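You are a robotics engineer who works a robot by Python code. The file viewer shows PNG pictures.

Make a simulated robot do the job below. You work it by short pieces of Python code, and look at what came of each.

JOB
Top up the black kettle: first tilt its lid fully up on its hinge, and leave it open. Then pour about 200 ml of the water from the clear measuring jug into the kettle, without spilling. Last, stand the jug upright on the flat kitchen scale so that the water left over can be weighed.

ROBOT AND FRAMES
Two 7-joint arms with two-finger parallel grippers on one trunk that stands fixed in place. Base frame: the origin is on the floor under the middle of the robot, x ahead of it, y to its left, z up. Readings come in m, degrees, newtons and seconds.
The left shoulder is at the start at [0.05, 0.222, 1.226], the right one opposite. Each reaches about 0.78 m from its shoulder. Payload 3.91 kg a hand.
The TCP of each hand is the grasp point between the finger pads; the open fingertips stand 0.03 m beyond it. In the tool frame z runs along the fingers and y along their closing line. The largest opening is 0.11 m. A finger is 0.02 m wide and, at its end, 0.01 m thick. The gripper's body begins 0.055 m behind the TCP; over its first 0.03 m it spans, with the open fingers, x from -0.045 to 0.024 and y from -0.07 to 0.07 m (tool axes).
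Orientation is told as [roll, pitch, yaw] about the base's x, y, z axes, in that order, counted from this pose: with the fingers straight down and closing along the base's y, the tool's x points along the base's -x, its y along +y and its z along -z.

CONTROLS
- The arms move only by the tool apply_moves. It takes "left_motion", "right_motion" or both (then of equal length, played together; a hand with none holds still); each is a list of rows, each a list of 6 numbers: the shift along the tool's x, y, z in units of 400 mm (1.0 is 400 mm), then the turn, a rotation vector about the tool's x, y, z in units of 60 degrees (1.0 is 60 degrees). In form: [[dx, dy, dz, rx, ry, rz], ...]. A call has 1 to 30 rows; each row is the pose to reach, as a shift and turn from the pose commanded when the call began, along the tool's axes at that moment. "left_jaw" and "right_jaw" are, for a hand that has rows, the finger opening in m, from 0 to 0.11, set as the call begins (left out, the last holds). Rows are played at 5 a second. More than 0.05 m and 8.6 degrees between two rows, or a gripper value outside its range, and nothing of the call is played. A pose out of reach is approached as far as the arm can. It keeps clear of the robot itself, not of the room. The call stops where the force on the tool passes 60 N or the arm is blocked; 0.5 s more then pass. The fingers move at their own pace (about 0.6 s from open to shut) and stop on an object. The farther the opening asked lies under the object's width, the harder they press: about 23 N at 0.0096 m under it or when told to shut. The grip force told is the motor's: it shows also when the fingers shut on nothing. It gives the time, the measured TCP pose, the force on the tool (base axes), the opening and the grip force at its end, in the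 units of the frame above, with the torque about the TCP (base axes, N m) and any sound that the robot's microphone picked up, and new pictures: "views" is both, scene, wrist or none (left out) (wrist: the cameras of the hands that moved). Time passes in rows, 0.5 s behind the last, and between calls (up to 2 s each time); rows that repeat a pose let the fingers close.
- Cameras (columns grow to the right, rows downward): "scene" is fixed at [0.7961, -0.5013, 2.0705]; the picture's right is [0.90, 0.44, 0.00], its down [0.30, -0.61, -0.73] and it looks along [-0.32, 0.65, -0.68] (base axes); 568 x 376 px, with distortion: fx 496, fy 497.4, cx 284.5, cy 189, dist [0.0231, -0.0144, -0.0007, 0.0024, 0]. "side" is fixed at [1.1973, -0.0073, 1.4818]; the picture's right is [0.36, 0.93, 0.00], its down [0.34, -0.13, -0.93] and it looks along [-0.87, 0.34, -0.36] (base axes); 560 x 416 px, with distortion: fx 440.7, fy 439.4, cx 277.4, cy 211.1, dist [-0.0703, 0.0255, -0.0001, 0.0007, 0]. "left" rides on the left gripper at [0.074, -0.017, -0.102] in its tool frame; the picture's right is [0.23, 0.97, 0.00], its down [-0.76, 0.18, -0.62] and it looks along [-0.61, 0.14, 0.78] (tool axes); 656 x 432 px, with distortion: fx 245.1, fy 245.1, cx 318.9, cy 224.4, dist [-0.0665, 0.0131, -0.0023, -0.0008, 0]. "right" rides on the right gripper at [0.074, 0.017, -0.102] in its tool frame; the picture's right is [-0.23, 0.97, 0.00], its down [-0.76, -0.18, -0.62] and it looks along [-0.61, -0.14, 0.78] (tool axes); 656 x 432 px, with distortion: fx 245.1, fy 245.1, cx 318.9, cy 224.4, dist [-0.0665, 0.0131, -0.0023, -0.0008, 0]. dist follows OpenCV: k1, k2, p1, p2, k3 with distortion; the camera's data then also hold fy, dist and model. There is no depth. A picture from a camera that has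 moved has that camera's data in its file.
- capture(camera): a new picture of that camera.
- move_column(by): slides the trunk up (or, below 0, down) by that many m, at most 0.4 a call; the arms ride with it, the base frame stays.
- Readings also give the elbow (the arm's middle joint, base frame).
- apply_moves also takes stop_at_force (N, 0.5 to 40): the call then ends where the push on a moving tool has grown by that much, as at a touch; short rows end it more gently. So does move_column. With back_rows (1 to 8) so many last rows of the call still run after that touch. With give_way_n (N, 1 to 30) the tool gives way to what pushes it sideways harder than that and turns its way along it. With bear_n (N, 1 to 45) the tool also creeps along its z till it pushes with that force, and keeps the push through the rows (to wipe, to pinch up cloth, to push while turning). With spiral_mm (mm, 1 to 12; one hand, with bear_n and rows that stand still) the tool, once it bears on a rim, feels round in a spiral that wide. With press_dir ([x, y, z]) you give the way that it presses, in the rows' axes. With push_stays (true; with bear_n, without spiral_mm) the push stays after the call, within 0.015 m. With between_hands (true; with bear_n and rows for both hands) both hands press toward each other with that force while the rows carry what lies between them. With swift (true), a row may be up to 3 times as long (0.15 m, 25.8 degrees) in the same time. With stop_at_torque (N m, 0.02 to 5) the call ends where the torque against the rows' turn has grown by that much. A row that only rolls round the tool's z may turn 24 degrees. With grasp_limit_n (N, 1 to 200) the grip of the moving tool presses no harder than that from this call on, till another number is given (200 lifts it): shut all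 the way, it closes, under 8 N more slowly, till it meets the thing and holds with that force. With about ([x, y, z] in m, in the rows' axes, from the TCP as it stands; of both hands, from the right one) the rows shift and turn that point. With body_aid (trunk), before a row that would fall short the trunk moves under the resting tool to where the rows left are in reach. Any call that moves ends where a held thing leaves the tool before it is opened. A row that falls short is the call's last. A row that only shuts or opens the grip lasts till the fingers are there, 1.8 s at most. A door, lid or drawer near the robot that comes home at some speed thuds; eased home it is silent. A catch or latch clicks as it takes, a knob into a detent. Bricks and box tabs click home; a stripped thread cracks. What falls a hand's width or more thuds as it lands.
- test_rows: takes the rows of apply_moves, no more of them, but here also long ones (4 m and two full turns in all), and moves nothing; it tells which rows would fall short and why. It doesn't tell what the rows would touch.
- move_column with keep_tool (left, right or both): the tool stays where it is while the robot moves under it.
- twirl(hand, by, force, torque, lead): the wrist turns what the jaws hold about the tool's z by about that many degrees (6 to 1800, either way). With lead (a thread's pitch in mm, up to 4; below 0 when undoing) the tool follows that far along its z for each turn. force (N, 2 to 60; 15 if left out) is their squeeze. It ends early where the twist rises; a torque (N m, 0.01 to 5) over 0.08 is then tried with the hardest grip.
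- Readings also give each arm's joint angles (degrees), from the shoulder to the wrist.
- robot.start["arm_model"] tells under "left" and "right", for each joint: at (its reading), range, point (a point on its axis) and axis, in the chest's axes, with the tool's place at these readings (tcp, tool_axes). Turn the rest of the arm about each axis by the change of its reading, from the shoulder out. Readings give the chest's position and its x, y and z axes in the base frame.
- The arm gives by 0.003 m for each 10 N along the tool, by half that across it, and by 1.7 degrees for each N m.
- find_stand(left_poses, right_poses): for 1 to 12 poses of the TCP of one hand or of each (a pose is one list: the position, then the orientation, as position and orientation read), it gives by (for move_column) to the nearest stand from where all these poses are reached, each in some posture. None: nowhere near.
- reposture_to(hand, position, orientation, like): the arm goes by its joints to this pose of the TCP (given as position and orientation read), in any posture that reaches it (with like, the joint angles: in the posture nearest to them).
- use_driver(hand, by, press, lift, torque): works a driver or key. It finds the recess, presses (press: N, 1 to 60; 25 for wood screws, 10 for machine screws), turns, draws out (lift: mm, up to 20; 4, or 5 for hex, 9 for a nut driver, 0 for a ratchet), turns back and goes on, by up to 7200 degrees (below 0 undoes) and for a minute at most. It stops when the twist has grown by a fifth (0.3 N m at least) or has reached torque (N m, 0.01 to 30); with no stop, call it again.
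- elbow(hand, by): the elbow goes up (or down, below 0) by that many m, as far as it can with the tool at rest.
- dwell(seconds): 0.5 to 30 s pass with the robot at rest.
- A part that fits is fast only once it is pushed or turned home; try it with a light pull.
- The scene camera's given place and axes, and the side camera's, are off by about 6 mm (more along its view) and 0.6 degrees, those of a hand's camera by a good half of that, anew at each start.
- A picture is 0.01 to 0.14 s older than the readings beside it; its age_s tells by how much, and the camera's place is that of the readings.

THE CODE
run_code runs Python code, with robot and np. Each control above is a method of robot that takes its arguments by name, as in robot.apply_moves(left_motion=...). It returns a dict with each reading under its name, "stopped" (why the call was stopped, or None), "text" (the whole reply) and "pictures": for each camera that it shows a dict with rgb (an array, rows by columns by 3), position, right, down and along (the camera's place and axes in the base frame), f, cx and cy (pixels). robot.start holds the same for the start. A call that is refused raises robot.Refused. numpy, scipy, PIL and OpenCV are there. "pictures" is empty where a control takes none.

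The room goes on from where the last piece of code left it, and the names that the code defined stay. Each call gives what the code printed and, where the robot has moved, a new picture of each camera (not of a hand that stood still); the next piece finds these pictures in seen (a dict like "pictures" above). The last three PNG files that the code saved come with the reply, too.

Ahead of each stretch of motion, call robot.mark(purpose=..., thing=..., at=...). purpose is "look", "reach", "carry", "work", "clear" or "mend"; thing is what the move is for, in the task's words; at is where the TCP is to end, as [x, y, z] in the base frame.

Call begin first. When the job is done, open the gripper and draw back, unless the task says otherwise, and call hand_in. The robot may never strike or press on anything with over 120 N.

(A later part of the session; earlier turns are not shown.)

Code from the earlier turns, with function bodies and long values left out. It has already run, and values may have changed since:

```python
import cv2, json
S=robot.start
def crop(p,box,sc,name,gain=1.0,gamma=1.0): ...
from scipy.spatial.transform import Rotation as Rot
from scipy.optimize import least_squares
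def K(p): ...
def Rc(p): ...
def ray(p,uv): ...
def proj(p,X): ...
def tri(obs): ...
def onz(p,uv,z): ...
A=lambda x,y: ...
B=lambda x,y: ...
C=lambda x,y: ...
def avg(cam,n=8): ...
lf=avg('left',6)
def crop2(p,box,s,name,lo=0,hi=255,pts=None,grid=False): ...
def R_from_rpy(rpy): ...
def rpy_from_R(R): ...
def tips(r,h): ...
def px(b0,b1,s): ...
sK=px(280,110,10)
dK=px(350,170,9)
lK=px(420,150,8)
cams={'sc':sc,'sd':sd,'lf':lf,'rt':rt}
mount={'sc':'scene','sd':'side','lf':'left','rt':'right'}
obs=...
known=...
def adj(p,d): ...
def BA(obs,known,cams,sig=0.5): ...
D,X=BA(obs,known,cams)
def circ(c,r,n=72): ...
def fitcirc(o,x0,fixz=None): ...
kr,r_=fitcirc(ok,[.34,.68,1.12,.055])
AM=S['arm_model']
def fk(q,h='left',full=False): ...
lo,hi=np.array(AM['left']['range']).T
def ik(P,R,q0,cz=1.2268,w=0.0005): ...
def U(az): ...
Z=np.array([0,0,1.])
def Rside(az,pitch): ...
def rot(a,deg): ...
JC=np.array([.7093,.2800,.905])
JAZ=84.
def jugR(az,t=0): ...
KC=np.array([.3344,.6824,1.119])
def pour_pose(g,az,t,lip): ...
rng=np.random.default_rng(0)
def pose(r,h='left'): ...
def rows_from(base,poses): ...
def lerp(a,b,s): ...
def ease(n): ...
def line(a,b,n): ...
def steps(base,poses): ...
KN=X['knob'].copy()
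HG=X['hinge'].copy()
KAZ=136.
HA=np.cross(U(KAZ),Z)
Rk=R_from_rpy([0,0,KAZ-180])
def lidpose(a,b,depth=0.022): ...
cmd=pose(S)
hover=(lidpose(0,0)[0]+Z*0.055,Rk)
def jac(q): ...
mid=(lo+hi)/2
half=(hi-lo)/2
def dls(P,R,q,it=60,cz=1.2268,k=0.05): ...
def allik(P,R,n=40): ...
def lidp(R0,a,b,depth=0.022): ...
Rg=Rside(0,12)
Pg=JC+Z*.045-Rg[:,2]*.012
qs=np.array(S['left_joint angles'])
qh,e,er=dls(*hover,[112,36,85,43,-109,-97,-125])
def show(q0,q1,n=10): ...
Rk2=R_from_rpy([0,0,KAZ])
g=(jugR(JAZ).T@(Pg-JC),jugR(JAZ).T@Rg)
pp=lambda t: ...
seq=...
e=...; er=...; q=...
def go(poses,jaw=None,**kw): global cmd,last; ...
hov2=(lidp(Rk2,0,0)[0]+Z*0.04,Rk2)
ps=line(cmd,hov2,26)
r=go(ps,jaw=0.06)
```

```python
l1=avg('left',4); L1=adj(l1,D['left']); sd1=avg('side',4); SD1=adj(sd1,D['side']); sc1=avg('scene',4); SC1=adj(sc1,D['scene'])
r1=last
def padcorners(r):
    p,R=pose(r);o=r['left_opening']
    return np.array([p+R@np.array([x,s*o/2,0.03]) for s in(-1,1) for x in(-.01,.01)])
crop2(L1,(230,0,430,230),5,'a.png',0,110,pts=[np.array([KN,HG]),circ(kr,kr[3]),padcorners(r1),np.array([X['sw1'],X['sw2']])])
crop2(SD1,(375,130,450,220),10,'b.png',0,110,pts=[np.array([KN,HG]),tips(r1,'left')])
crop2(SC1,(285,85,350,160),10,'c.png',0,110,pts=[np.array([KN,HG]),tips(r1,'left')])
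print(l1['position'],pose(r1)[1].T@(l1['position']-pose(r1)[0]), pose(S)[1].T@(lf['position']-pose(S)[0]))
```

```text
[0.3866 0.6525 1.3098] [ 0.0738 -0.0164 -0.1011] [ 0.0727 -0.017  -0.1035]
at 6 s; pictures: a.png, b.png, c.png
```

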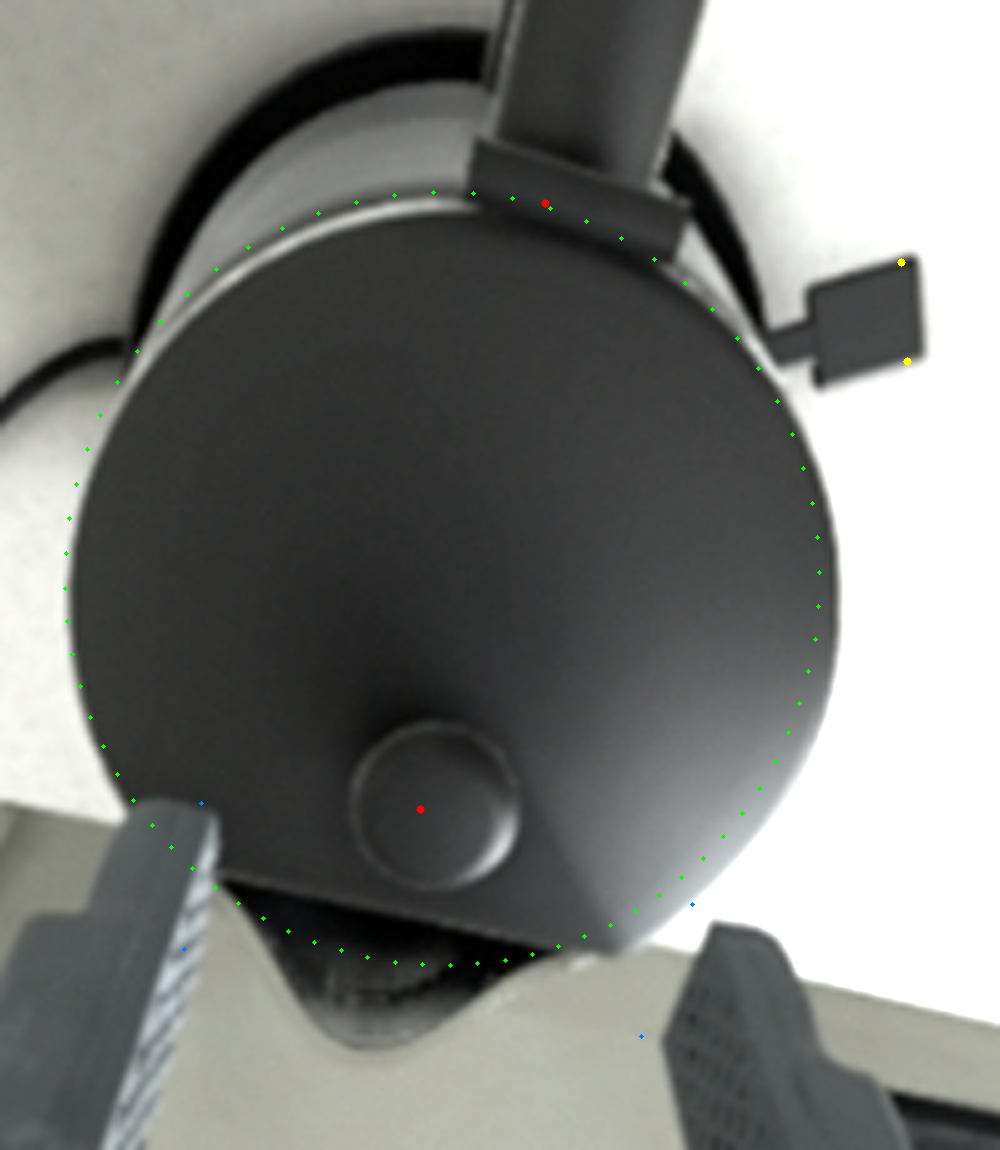

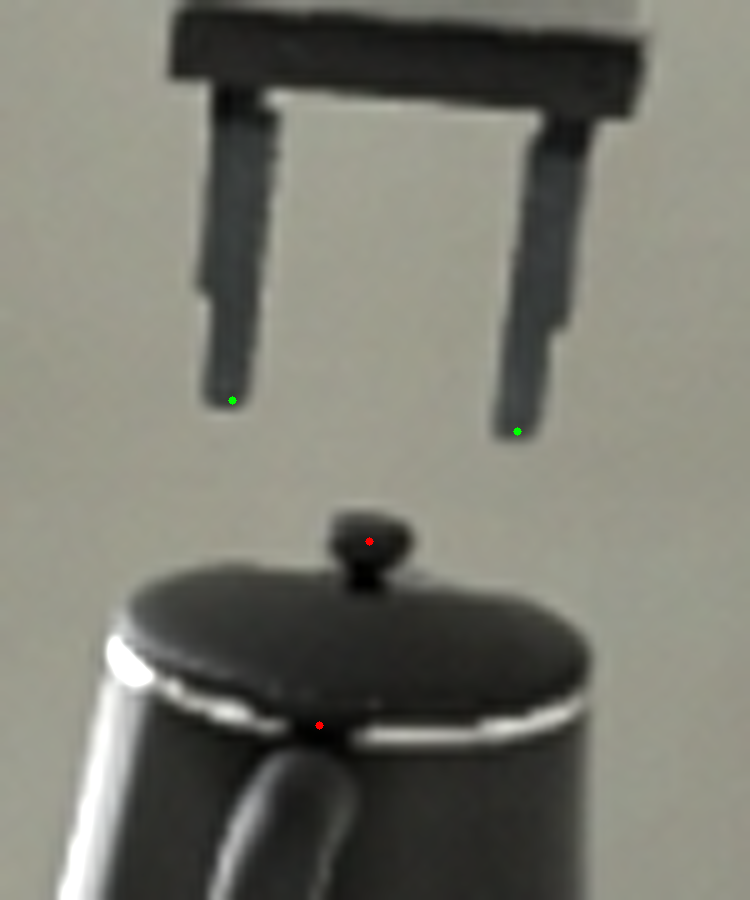

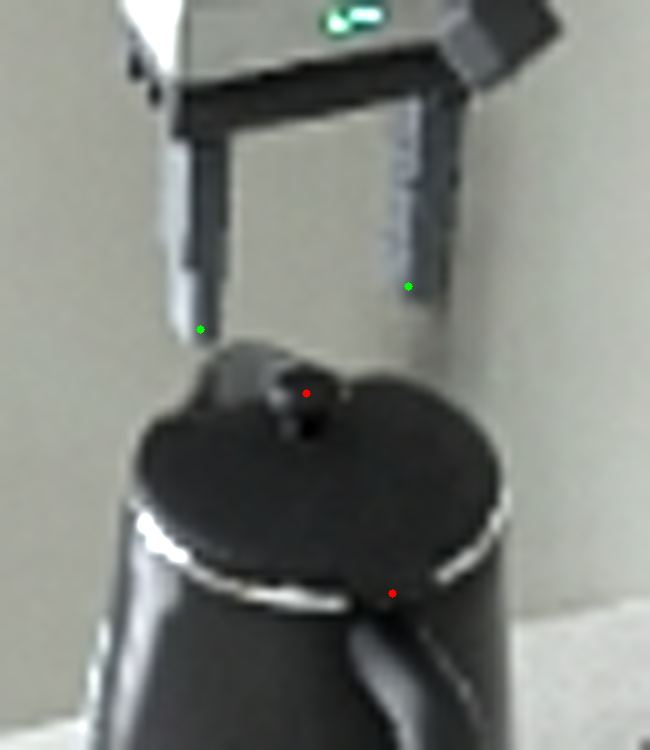

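```python
cams.update({'l1':l1,'sd1':sd1,'sc1':sc1}); mount.update({'l1':'left','sd1':'side','sc1':'scene'})
k1=px(230,0,5); d1=px(375,130,10); c1=px(285,85,10)
obs['knob']=obs['knob'][:3]+[('l1',k1(435,804))]
obs['sw1']=obs['sw1'][:4]+[('l1',k1(926,356))]
obs['sw2']=obs['sw2'][:4]+[('l1',k1(918,255))]
obs['hinge']=obs['hinge'][:3]+[('l1',k1(578,197))]
obs['corner']=obs['corner'][:2]+[('l1',(453,209))]
pc=padcorners(r1); t1=tips(r1,'left'); print(proj(L1,pc),proj(SD1,t1),proj(SC1,t1))
known=known[:7]+[('l1',k1(219,818),pc[1]),('l1',k1(714,919),pc[3]),('l1',k1(664,1046),pc[2]),('sd1',d1(227,404),t1[1]),('sd1',d1(515,436),t1[0]),('sc1',c1(194,335),t1[1]),('sc1',c1(410,295),t1[0])]
D,X=BA(obs,known,cams)
L1=adj(l1,D['left'])
KN=X['knob'].copy();HG=X['hinge'].copy()
a,b=onz(L1,k1(472,165),HG[2]),onz(L1,k1(684,230),HG[2]); print(a,b,np.degrees(np.arctan2(*(a-b)[1::-1])))
a,b=onz(L1,k1(222,878),1.124),onz(L1,k1(560,950),1.124); print(a,b,np.degrees(np.arctan2(*(a-b)[1::-1])))
print(np.degrees(np.arctan2(*(KN-HG)[1::-1])),np.linalg.norm((KN-HG)[:2]), np.linalg.norm(onz(L1,k1(349,804),KN[2])-onz(L1,k1(522,804),KN[2])))
print('knob in tool',pose(r1)[1].T@(KN-pose(r1)[0]),'cmd',cmd[1].T@(KN-cmd[0]))
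SC,SD,LF,RT=[adj(cams[c],D[mount[c]]) for c in('sc','sd','lf','rt')]
ok=[(SC,sK(*q)) for q in[(190,258),(222,303),(300,342),(380,353),(495,328),(545,275),(557,245)]]+[(SD,dK(*q)) for q in[(330,225),(400,270),(600,303),(700,293),(750,268)]]+[(LF,lK(*q)) for q in[(460,775),(500,710),(590,640),(710,598),(790,585)]]+[(L1,k1(*q)) for q in[(150,345),(250,258),(350,215),(440,202),(700,290),(750,350)]]
kr,r_=fitcirc(ok,[.34,.68,1.12,.055]);print('kettle rim',kr,r_)
```

```text
[[266.3547 189.2939]
 [269.6097 160.0505]
 [357.701  206.6326]
 [367.9803 180.3937]] [[426.231  172.5563]
 [397.7052 169.4727]] [[325.3131 113.1089]
 [304.4662 117.381 ]]
scene [ 0.8013  0.2545 -5.8644] [ 0.1753 -0.2508  0.2437]
side [-2.3523 -0.2245  6.2462] [-0.0538 -0.0601 -0.2123]
left [-2.2774 -0.6827 -1.1093] [ 0.2974 -0.1327 -0.2424]
right [-1.1082 -1.6467 -1.2691] [-0.2256  0.0873  0.1996]
knob [0.3249 0.6923 1.1456] [[0.1, 0.3], [0.2, 0.8], [0.0, 0.6], [0.1, 0.2]]
sw1 [0.29   0.5652 0.9496] [[-0.3, 0.3], [-0.1, -0.0], [-0.3, -0.0], [0.3, -0.0], [-0.1, -0.1]]
sw2 [0.312  0.5595 0.9489] [[-0.2, -0.1], [0.1, -0.0], [0.1, 0.4], [-0.2, -0.1], [0.0, 0.1]]
btn [0.4306 0.2649 0.9296] [[0.1, -0.0], [-0.1, -0.0], [-0.0, -0.3], [0.1, 0.2]]
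logo [0.5148 0.4289 0.9287] [[0.2, -0.1], [0.1, -0.2], [0.1, -0.1], [-0.4, -0.1]]
zero [0.3862 0.3124 0.9301] [[0.4, -0.0], [-0.8, 0.1], [0.4, 0.1], [0.1, -0.1]]
corner [-0.0004  0.5622  0.9097] [[-0.2, -0.1], [-0.0, -0.2], [-0.1, -0.2]]
plug [0.4658 0.9444 1.0794] [[0.2, 0.0], [-0.1, -0.3], [0.1, -0.3]]
hinge [0.3765 0.6399 1.1213] [[-0.3, 0.5], [-0.4, 0.1], [0.4, 0.3], [-0.1, -0.1]]
[[0.5, -0.1], [-0.3, 0.0], [0.3, 0.6], [-0.1, 0.0], [0.2, 0.0], [-0.1, -0.5], [-0.4, 0.4], [0.2, -0.5], [0.0, -0.5], [-0.7, 0.3], [0.7, -0.3], [0.4, -0.5], [0.5, -0.6], [-0.3, -0.9]]
[0.3861 0.6496 1.1213] [0.3664 0.6298 1.1213] 45.215513738735275
[0.3241 0.7349 1.124 ] [0.282  0.6929 1.124 ] 44.93883486487358
134.4903555013742 0.07355293681729255 0.024762053870875933
knob in tool [ 0.002  -0.0029  0.0633] cmd [ 0.0019 -0.0005  0.0623]
kettle rim [0.334  0.6823 1.1193 0.0584] [-0.5 -0.2 -0.1  0.1  0.7 -0.5  1.4  0.2 -1.4 -0.4 -0.3 -0.5  1.4  2.4  1.9 -1.1 -0.2  0.8  0.1 -0.4 -0.8 -0.9 -1.6  0. ]
at 6 s; pictures: none, as the robot has not moved
```

```python
KAZ=134.8; HA=np.cross(U(KAZ),Z); Rk2=R_from_rpy([0,0,KAZ]); KC=kr[:3].copy()
OFF=np.array([.001,.001,0])
def lp(a,f=.6):
    p,R=lidp(Rk2,a,a*f,0.0215); return p+OFF,R
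ps=line(cmd,lp(0),6)
r=go(ps,jaw=0.045,stop_at_force=6)
if r['stopped'] is None:
    r=go([cmd],jaw=0.0,grasp_limit_n=10,views='both')
```

```text
t 7.9 stop None pos [0.3252 0.694  1.1673] err mm [-0.7  0.7  0.2] deg [0.  0.3 0.2] F [-0.5, 0.2, -0.6] T [-0.01, 0.02, -0.02] open 0.045 0.1 q [-25.2, 118.1, -4.4, 41.1, -49.9, 90.4, -88.6]
{"left joints allow a turn about the tool's z of": [80.0, -280.0]}
t 9.4 stop None pos [0.3251 0.6938 1.1673] err mm [-0.8  0.5  0.2] deg [-0.1  0.4  0.1] F [-1.1, -1.5, 1.1] T [0.01, 0.04, 0.03] open 0.0237 8.7 q [-25.6, 118.1, -4.2, 40.8, -49.7, 90.5, -88.7]
{'left_mean force': [-0.56, -0.31, 0.08], 'right_mean force': [0.08, -0.03, 0.08], "left joints allow a turn about the tool's z of": [80.0, -280.0]}
at 9 s; pictures: scene, left, side
```

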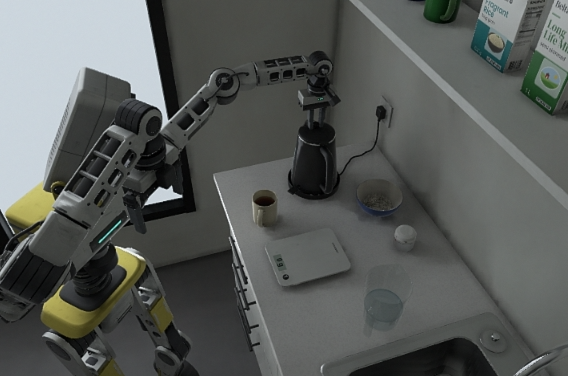

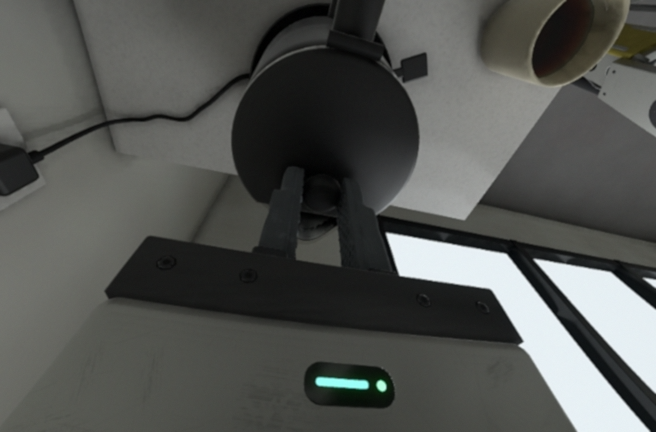

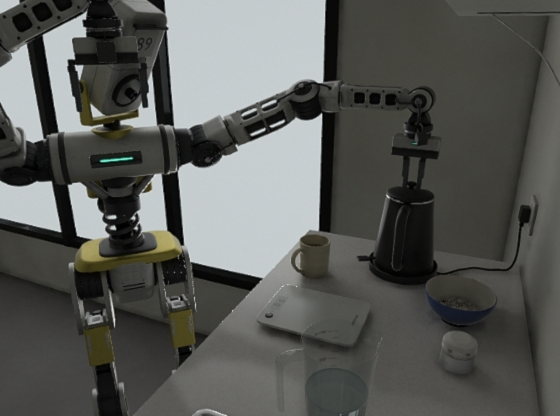

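```python
print(robot.test_rows(left_motion=rows_from(cmd,[lp(a) for a in range(10,131,10)]))['text'])
robot.mark(purpose='work',thing='kettle lid',at=list(map(float,lp(105)[0])))
r=go([lp(a) for a in np.arange(3,73,3)],stop_at_force=6,views='both')
crop2(adj(r['pictures']['side'],D['side']),(340,120,460,290),6,'a.png',0,110,pts=[np.array([HG,HG+rot(HA,72)@(KN-HG),X['sw1'],X['sw2']]),circ(kr,kr[3])])
```

```text
left hand would fall short: row 13 (row 13: joint 1, 2 at its end (1 is at the shoulder); short by 0.016 m and 6.0 degrees; another posture of the arm reaches the last pose; with body_aid the robot looks for a place from which the rows are in reach)
t 13.4 stop stopped in row 18 (left hand): the force on the tool changed by as much as was asked; the commanded pose now lies on the row's line, as far along as the tool got pos [0.3611 0.6587 1.2133] err mm [-27.3  28.3  -1.1] deg [-10.5 -10.3   0.2] F [-1.3, -0.4, 0.7] T [-0.02, 0.03, -0.01] open 0.0236 8.5 q [-34.7, 135.8, -7.5, 48.7, -57.5, 91.5, -76.4]
{"left joints allow a turn about the tool's z of": [100.0, -250.0], 'stopped in row 18 (left hand)': "the force on the tool changed by as much as was asked; the commanded pose now lies on the row's line, as far along as the tool got"}
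Traceback (most recent call last):
  File "code16", line 5, in <module>
    crop2(adj(r['pictures']['side'],D['side']),(340,120,460,290),6,'a.png',0,110,pts=[np.array([HG,HG+rot(HA,72)@(KN-HG),X['sw1'],X['sw2']]),circ(kr,kr[3])])
              ~~~~~~~~~~~~~^^^^^^^^
KeyError: 'side'
at 13 s; pictures: scene, left, side
```

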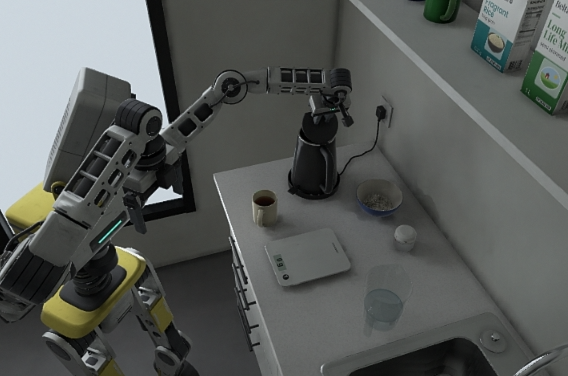

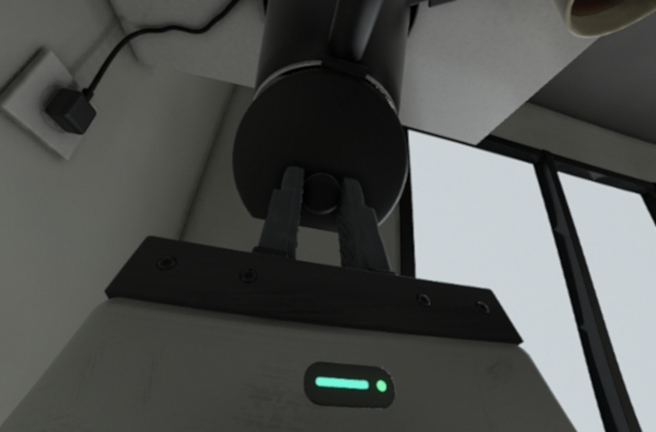

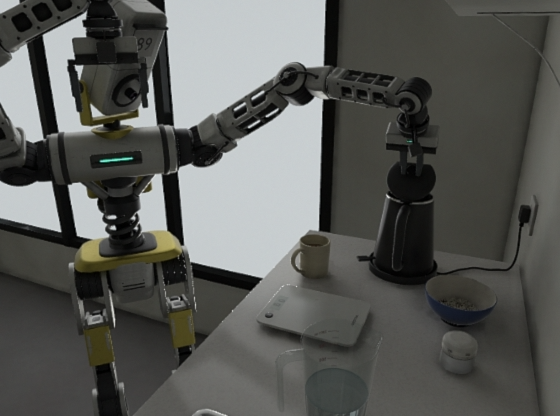

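```python
r2=last; l2=avg('left',3); L2=adj(l2,D['left']); SD2=adj(avg('side',3),D['side']); SC2=adj(avg('scene',3),D['scene'])
p,R=pose(r2); kn=p+R[:,2]*.0215
v=kn-HG; print('knob by hand',kn,np.linalg.norm(v),np.linalg.norm(KN-HG),np.degrees(np.arctan2(v[2],v@U(KAZ))-np.arctan2((KN-HG)[2],(KN-HG)@U(KAZ))),v@HA)
print(np.degrees(Rot.from_matrix(R@Rk2.T).as_rotvec())@HA)
pts=[np.array([HG,kn,X['sw1'],X['sw2']]),circ(kr,kr[3])]
crop2(L2,(210,0,450,250),4,'a.png',0,90,pts=pts)
crop2(SD2,(340,120,460,290),6,'b.png',0,110,pts=pts)
crop2(SC2,(275,85,360,205),8,'c.png',0,110,pts=pts)
print(robot.capture(camera='left').keys())
```

```text
knob by hand [0.3538 0.6659 1.1944] 0.08088229595539731 0.07746602081162393 46.49530663383887 0.0023081742344515555
28.49990175739137
dict_keys(['stopped', 'text', 'taken', 'pictures'])
at 13 s; pictures: a.png, b.png, c.png
```

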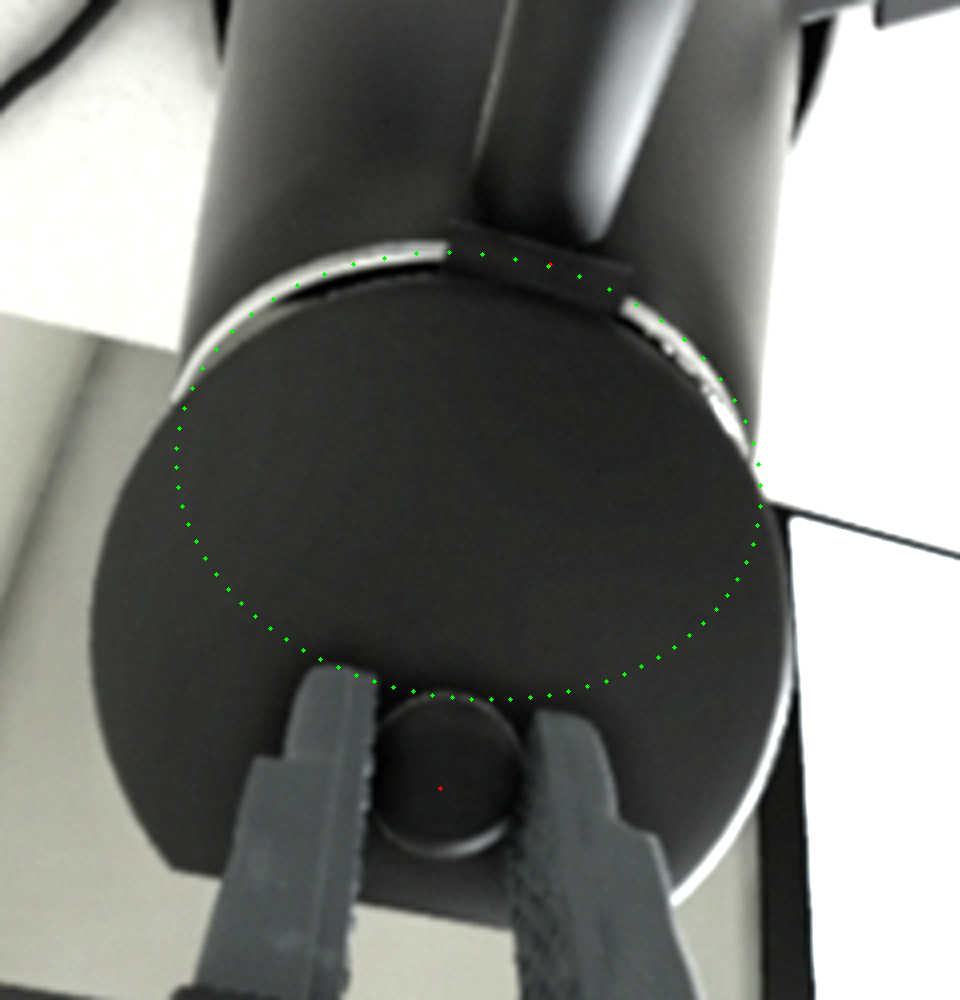

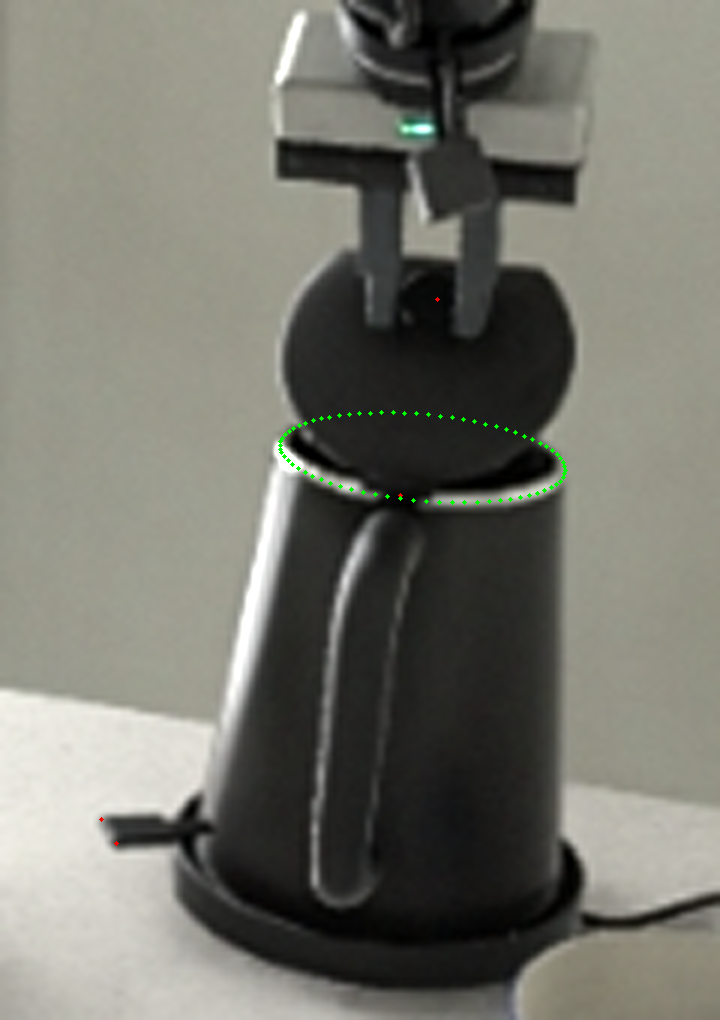

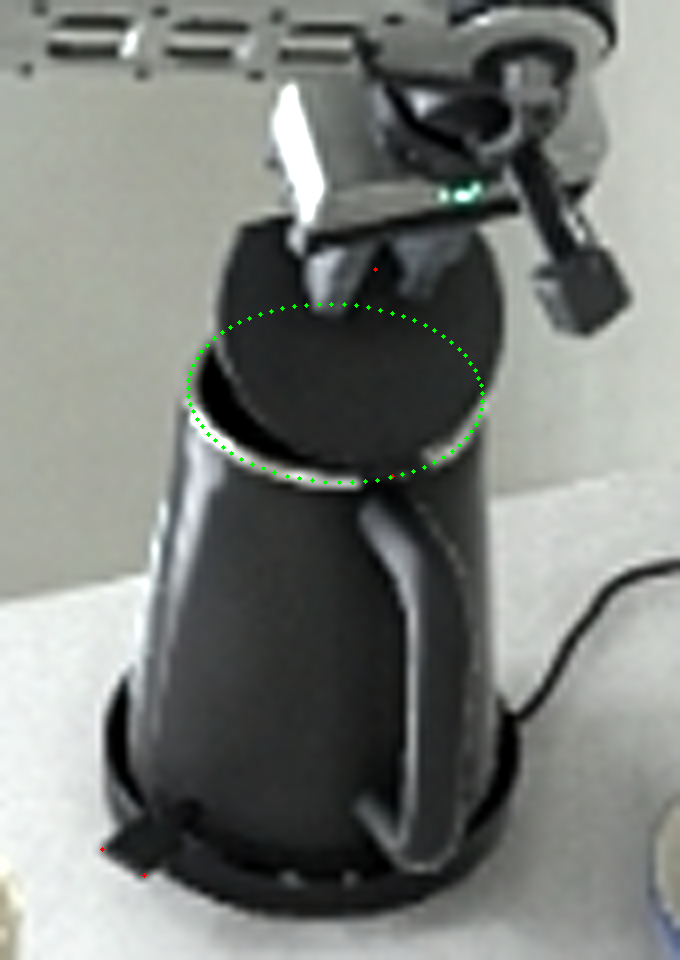

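```python
o,d=ray(L2,px(210,0,4)(447,773))
ts=np.linspace(.1,.2,1001); Q=o+ts[:,None]*d; 
print([(t,(R.T@(o+t*d-p)).round(4),np.linalg.norm(np.cross(o+t*d-HG,HA)).round(4)) for t in(.14,.143,.146,.149)])
KT=np.array([.002,0,.0225])
def lidang(p,R):
    v=p+R@KT-HG; return np.degrees(np.arctan2(v[2],v@U(KAZ))-np.arctan2((KN-HG)[2],(KN-HG)@U(KAZ))),np.linalg.norm(np.cross(v,HA))
def arc(base,das,f=.6):
    p,R=base; k=p+R@KT; out=[]
    for da in das:
        R2=rot(HA,da*f)@R; out.append((HG+rot(HA,da)@(k-HG)-R2@KT,R2))
    return out
print(lidang(*cmd))
r=go(arc(cmd,np.arange(2,35,2)),stop_at_force=5)
print(lidang(*pose(r)),r['chest position'])
def lidlook():
    global L2,SD2,SC2
    L2=adj(avg('left',2),D['left']); SD2=adj(avg('side',2),D['side']); SC2=adj(avg('scene',2),D['scene'])
    p,R=pose(last); pts=[np.array([HG,p+R@KT,X['sw1']]),circ(kr,kr[3])]
    crop2(L2,(210,0,450,250),4,'a.png',0,90,pts=pts)
    crop2(SD2,(340,120,460,290),5,'b.png',0,110,pts=pts)
    crop2(SC2,(275,85,370,205),7,'c.png',0,110,pts=pts)
lidlook()
```

```text
[(0.14, array([ 0.0058, -0.0004,  0.0164]), np.float64(0.0795)), (0.143, array([0.0043, 0.    , 0.019 ]), np.float64(0.079)), (0.146, array([0.0028, 0.0004, 0.0216]), np.float64(0.0786)), (0.149, array([0.0013, 0.0008, 0.0241]), np.float64(0.0783))]
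(np.float64(46.77032677493008), np.float64(0.07864628856155506))
t 17.1 stop None pos [0.3959 0.6207 1.2152] err mm [-2. -1. -0.] deg [-0.   0.   0.2] F [-1.1, 3.4, 2.1] T [0.04, 0.03, 0.0] open 0.0237 9.1 q [-47.3, 142.3, 3.2, 48.4, -72.4, 100.1, -67.2]
{"left joints allow a turn about the tool's z of": [100.0, -240.0]}
(np.float64(80.25150324597205), np.float64(0.07851245529646853)) [-0.0001, -0.0006, 1.2276]
at 17 s; pictures: scene, left, side, a.png, b.png, c.png
```

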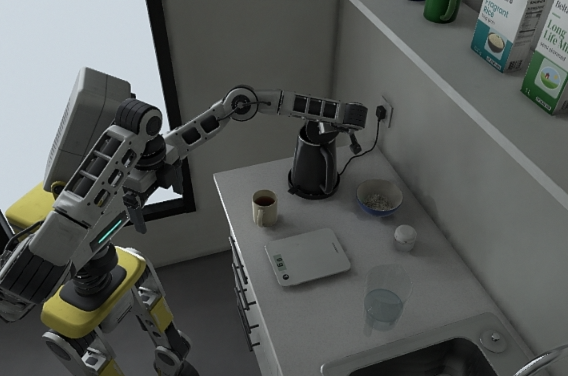

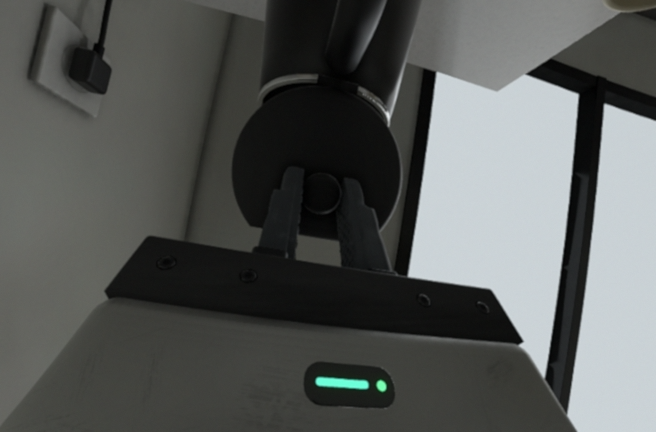

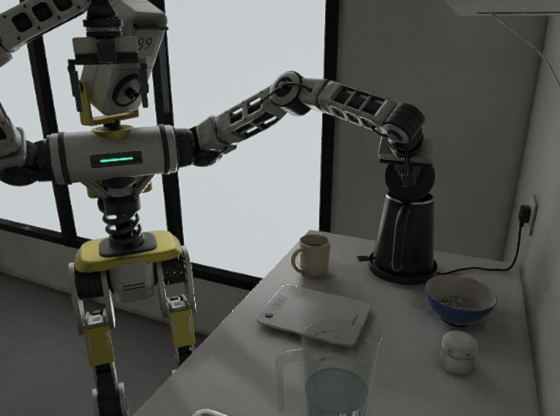

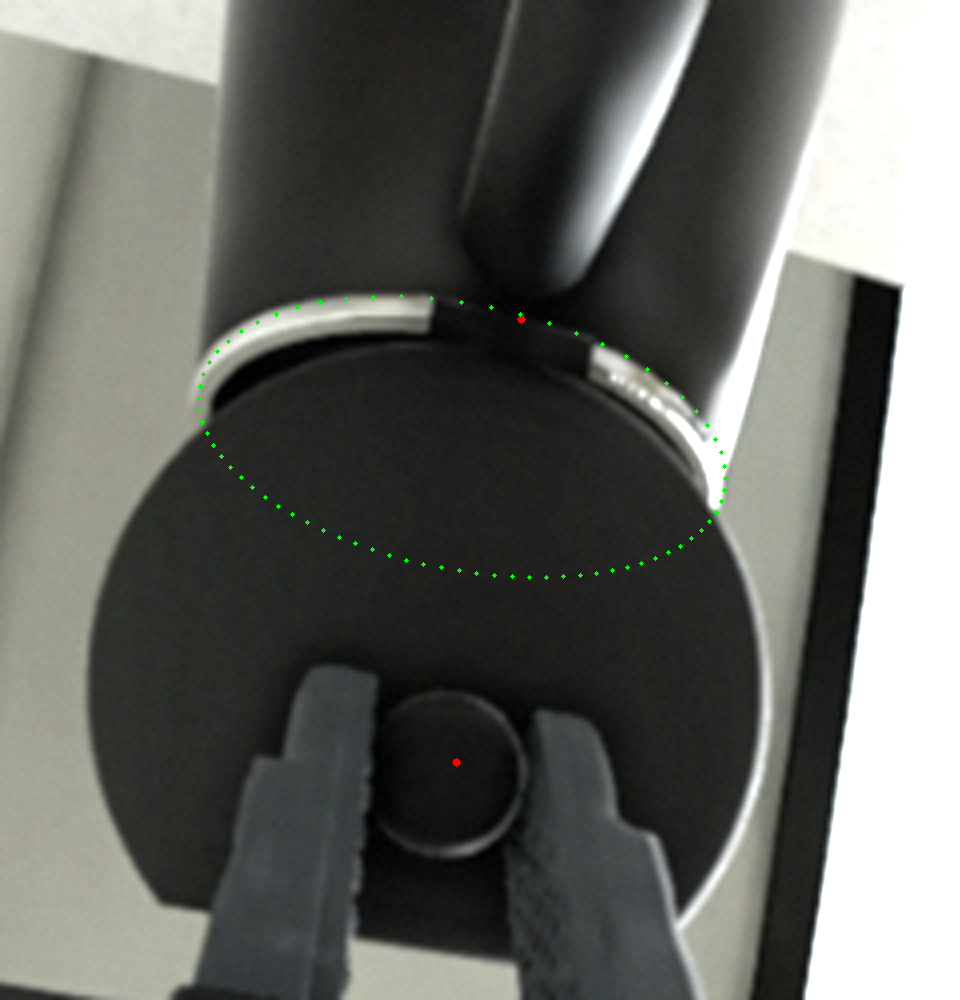

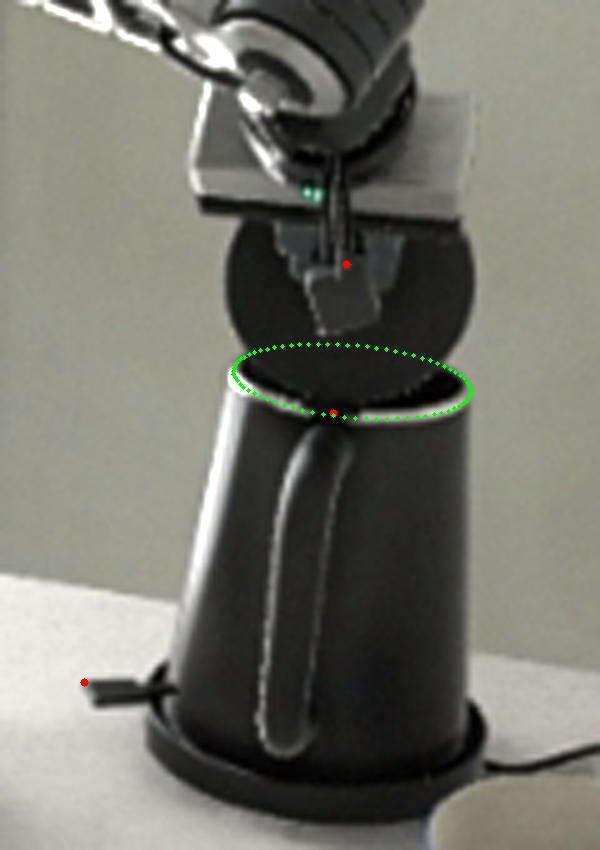

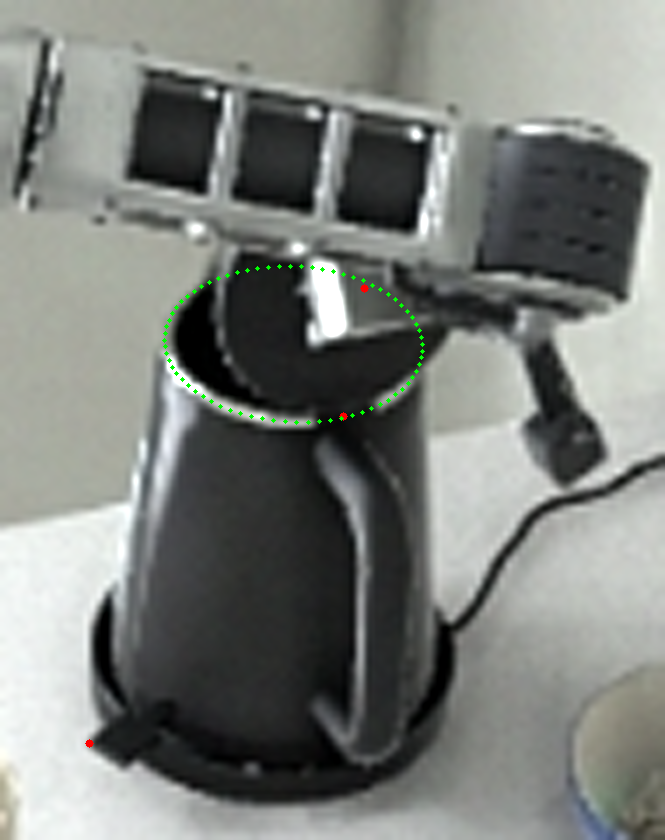

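```python
SCb,SDb,Lb=SC2,SD2,L2
def lidforce(r):
    F=np.array(r.get('left_mean force',r['left_ft_force'])); p,R=pose(r); v=p+R@KT-HG; v-=HA*(v@HA); v/=np.linalg.norm(v)
    print('ang',lidang(p,R),'resist',-F@np.cross(HA,v),'radial',F@v,'lat',F@HA)
ps=[(p+(Z*.0005+HA*.0004)*min(1,(i+1)/3),R) for i,(p,R) in enumerate(arc(cmd,np.arange(1.5,9.1,1.5)))]
r=go(ps,stop_at_force=2.5); lidforce(r); lidlook()
```

```text
t 18.6 stop stopped in row 5 (left hand): the force on the tool changed by as much as was asked; the commanded pose now lies on the row's line, as far along as the tool got pos [0.4002 0.6188 1.2152] err mm [-7.5  6.4  3.9] deg [-1.6 -1.8  0.1] F [-1.6, 1.0, 1.8] T [-0.04, 0.04, -0.01] open 0.0236 8.9 q [-49.2, 143.8, 2.6, 47.8, -72.9, 100.6, -66.7]
{"left joints allow a turn about the tool's z of": [100.0, -240.0], 'stopped in row 5 (left hand)': "the force on the tool changed by as much as was asked; the commanded pose now lies on the row's line, as far along as the tool got"}
ang (np.float64(82.67620782541044), np.float64(0.07994225560572338)) resist 2.1458335580762204 radial 1.4177143460973256 lat -0.43067896849483867
at 19 s; pictures: scene, left, side, a.png, b.png, c.png
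```

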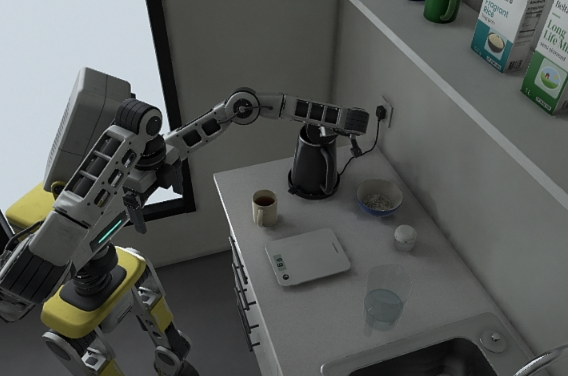

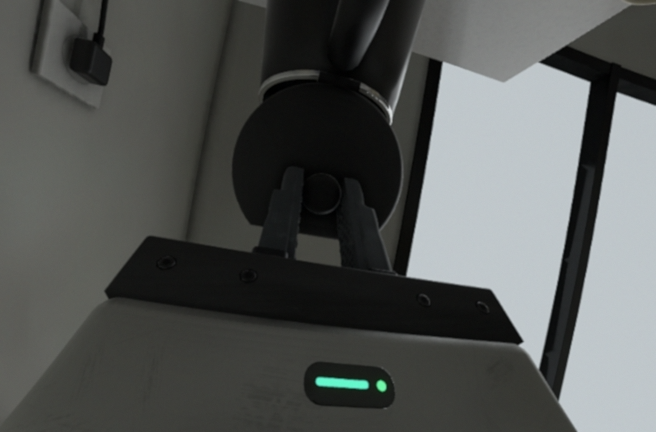

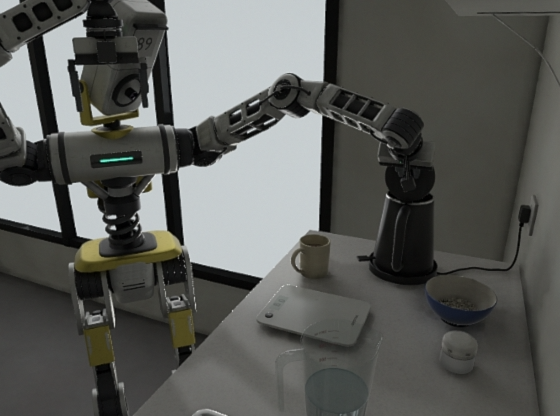

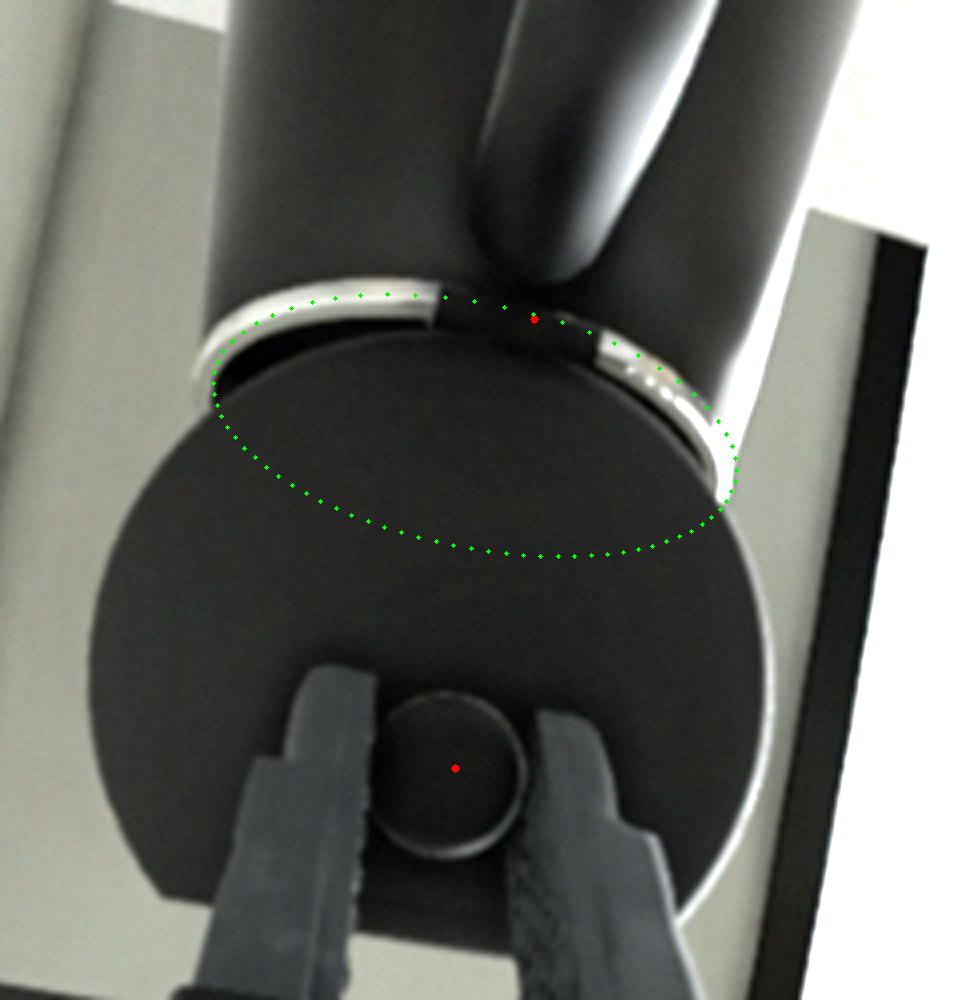

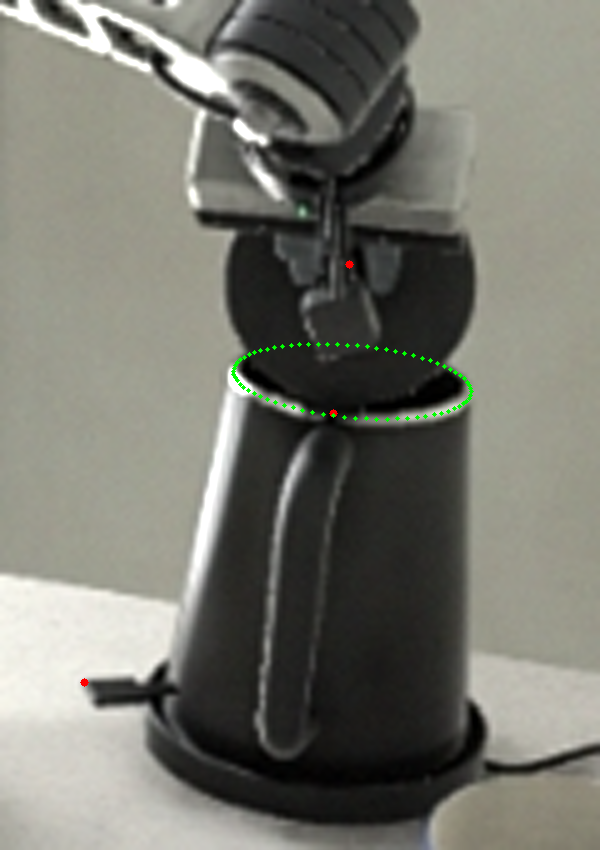

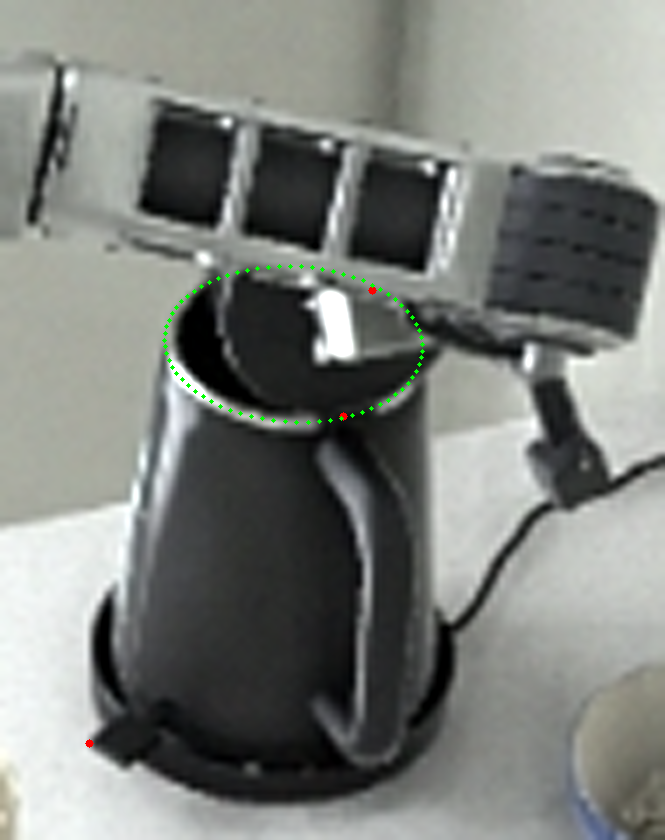

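```python
r=robot.dwell(seconds=1.0); print(r['text'][:900]); lidforce(r)
SC3=adj(avg('scene',8),D['scene']); SD3=adj(avg('side',8),D['side'])
def shift(pa,pb,box):
    a=pa['rgb'].mean(2).astype(np.float32);b=pb['rgb'].mean(2).astype(np.float32)
    from scipy.ndimage import map_coordinates
    yy,xx=np.mgrid[box[1]:box[3],box[0]:box[2]]
    f=lambda d:(map_coordinates(b,[yy+d[1],xx+d[0]],order=3)*d[2]-a[yy,xx]).ravel()
    return least_squares(f,[0.1,0.1,1],diff_step=1e-2).x.round(2)
for nm,box in[('switch',(286,184,301,197)),('rim',(297,133,318,148)),('handle top',(318,146,336,160)),('handle bot',(320,182,336,196)),('mug',(250,188,280,228))]:
    print(nm,shift(SC,SCb,box),shift(SC,SC3,box))
```

```text
time: 19.6
left_position: [0.4003, 0.6188, 1.215]
left_orientation: [-0.3, -52.7, 135.5]
left_ft_force: [-2.2, 0.9, 2.9]
left_mean force: [-2.36, 1.59, 2.01]
left_wrist_torque: [0.01, 0.13, 0.06]
left_opening: 0.0236
left_finger_force: 9.1
left_joint angles: [-49.6, 144.0, 2.4, 47.7, -73.1, 100.6, -66.5]
left_elbow: [0.2477, 0.3994, 1.3677]
right_position: [0.2776, 0.0053, 1.3953]
right_orientation: [0.1, 0.0, 0.0]
right_ft_force: [0.6, 0.0, 0.0]
right_mean force: [0.15, 0.02, -0.1]
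right_wrist_torque: [0.01, 0.02, -0.01]
right_opening: 0.1102
right_finger_force: 0.0
right_joint angles: [137.8, 8.7, -76.2, 77.2, -43.7, 115.0, -94.4]
right_elbow: [0.2473, -0.2451, 1.448]
trunk travel left (down, up): [-0.469, 0.013]
chest position: [-0.0002, -0.0007, 1.2275]
chest axes: [[1.0, 0.0, 0.0005], [0.0, 1.0, 0.0001], [-0.0005, -0.0001, 1.0]]
ang (np.float64(82.57068019185529), np.float64(0.07994610787855362)) resist 3.1198647825218258 radial 1.4481317425706952 lat -0.5542185443840735
switch [0.05 0.05 1.02] [0.14 0.1  1.02]
rim [0.04 0.09 1.  ] [0.56 0.43 0.98]
handle top [0.07 0.16 1.07] [0.44 0.58 1.04]
handle bot [0.14 0.13 0.99] [0.35 0.29 0.96]
mug [ 0.02 -0.01  1.01] [ 0.02 -0.02  1.01]
at 20 s; pictures: scene, side
```

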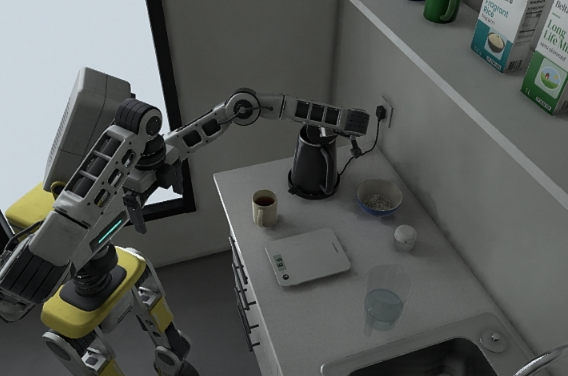

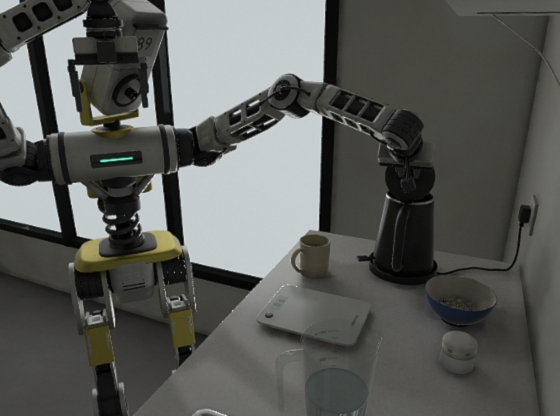

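```python
ps=arc(cmd,[-1.2,-2.6,-3.6,-4,-4,-4,-4],f=.6)
r=go(ps); lidforce(r)
SC3=adj(avg('scene',4),D['scene'])
KB=[('switch',(286,184,301,197)),('rim',(297,133,318,148)),('handle top',(318,146,336,160)),('handle bot',(320,182,336,196))]
for nm,box in KB: print(nm,shift(SC,SC3,box))
lidlook()
```

```text
t 21.0 stop None pos [0.3971 0.6217 1.2145] err mm [ 1.3 -1.5 -2.2] deg [0.2 0.5 0.2] F [-3.2, -0.5, -0.4] T [0.05, 0.0, 0.02] open 0.0236 8.8 q [-47.9, 142.7, 2.7, 48.1, -72.5, 100.1, -67.3]
{'left_mean force': [-2.61, -0.5, -0.06], 'right_mean force': [0.03, 0.18, 0.06], "left joints allow a turn about the tool's z of": [100.0, -240.0]}
ang (np.float64(80.16891680289554), np.float64(0.07809462026774071)) resist 1.4593412421088476 radial -0.2776672053178747 lat -2.2042967273421166
switch [0.15 0.1  1.03]
rim [0.21 0.08 1.01]
handle top [0.16 0.09 1.06]
handle bot [0.24 0.11 0.97]
at 21 s; pictures: scene, left, side, a.png, b.png, c.png
```

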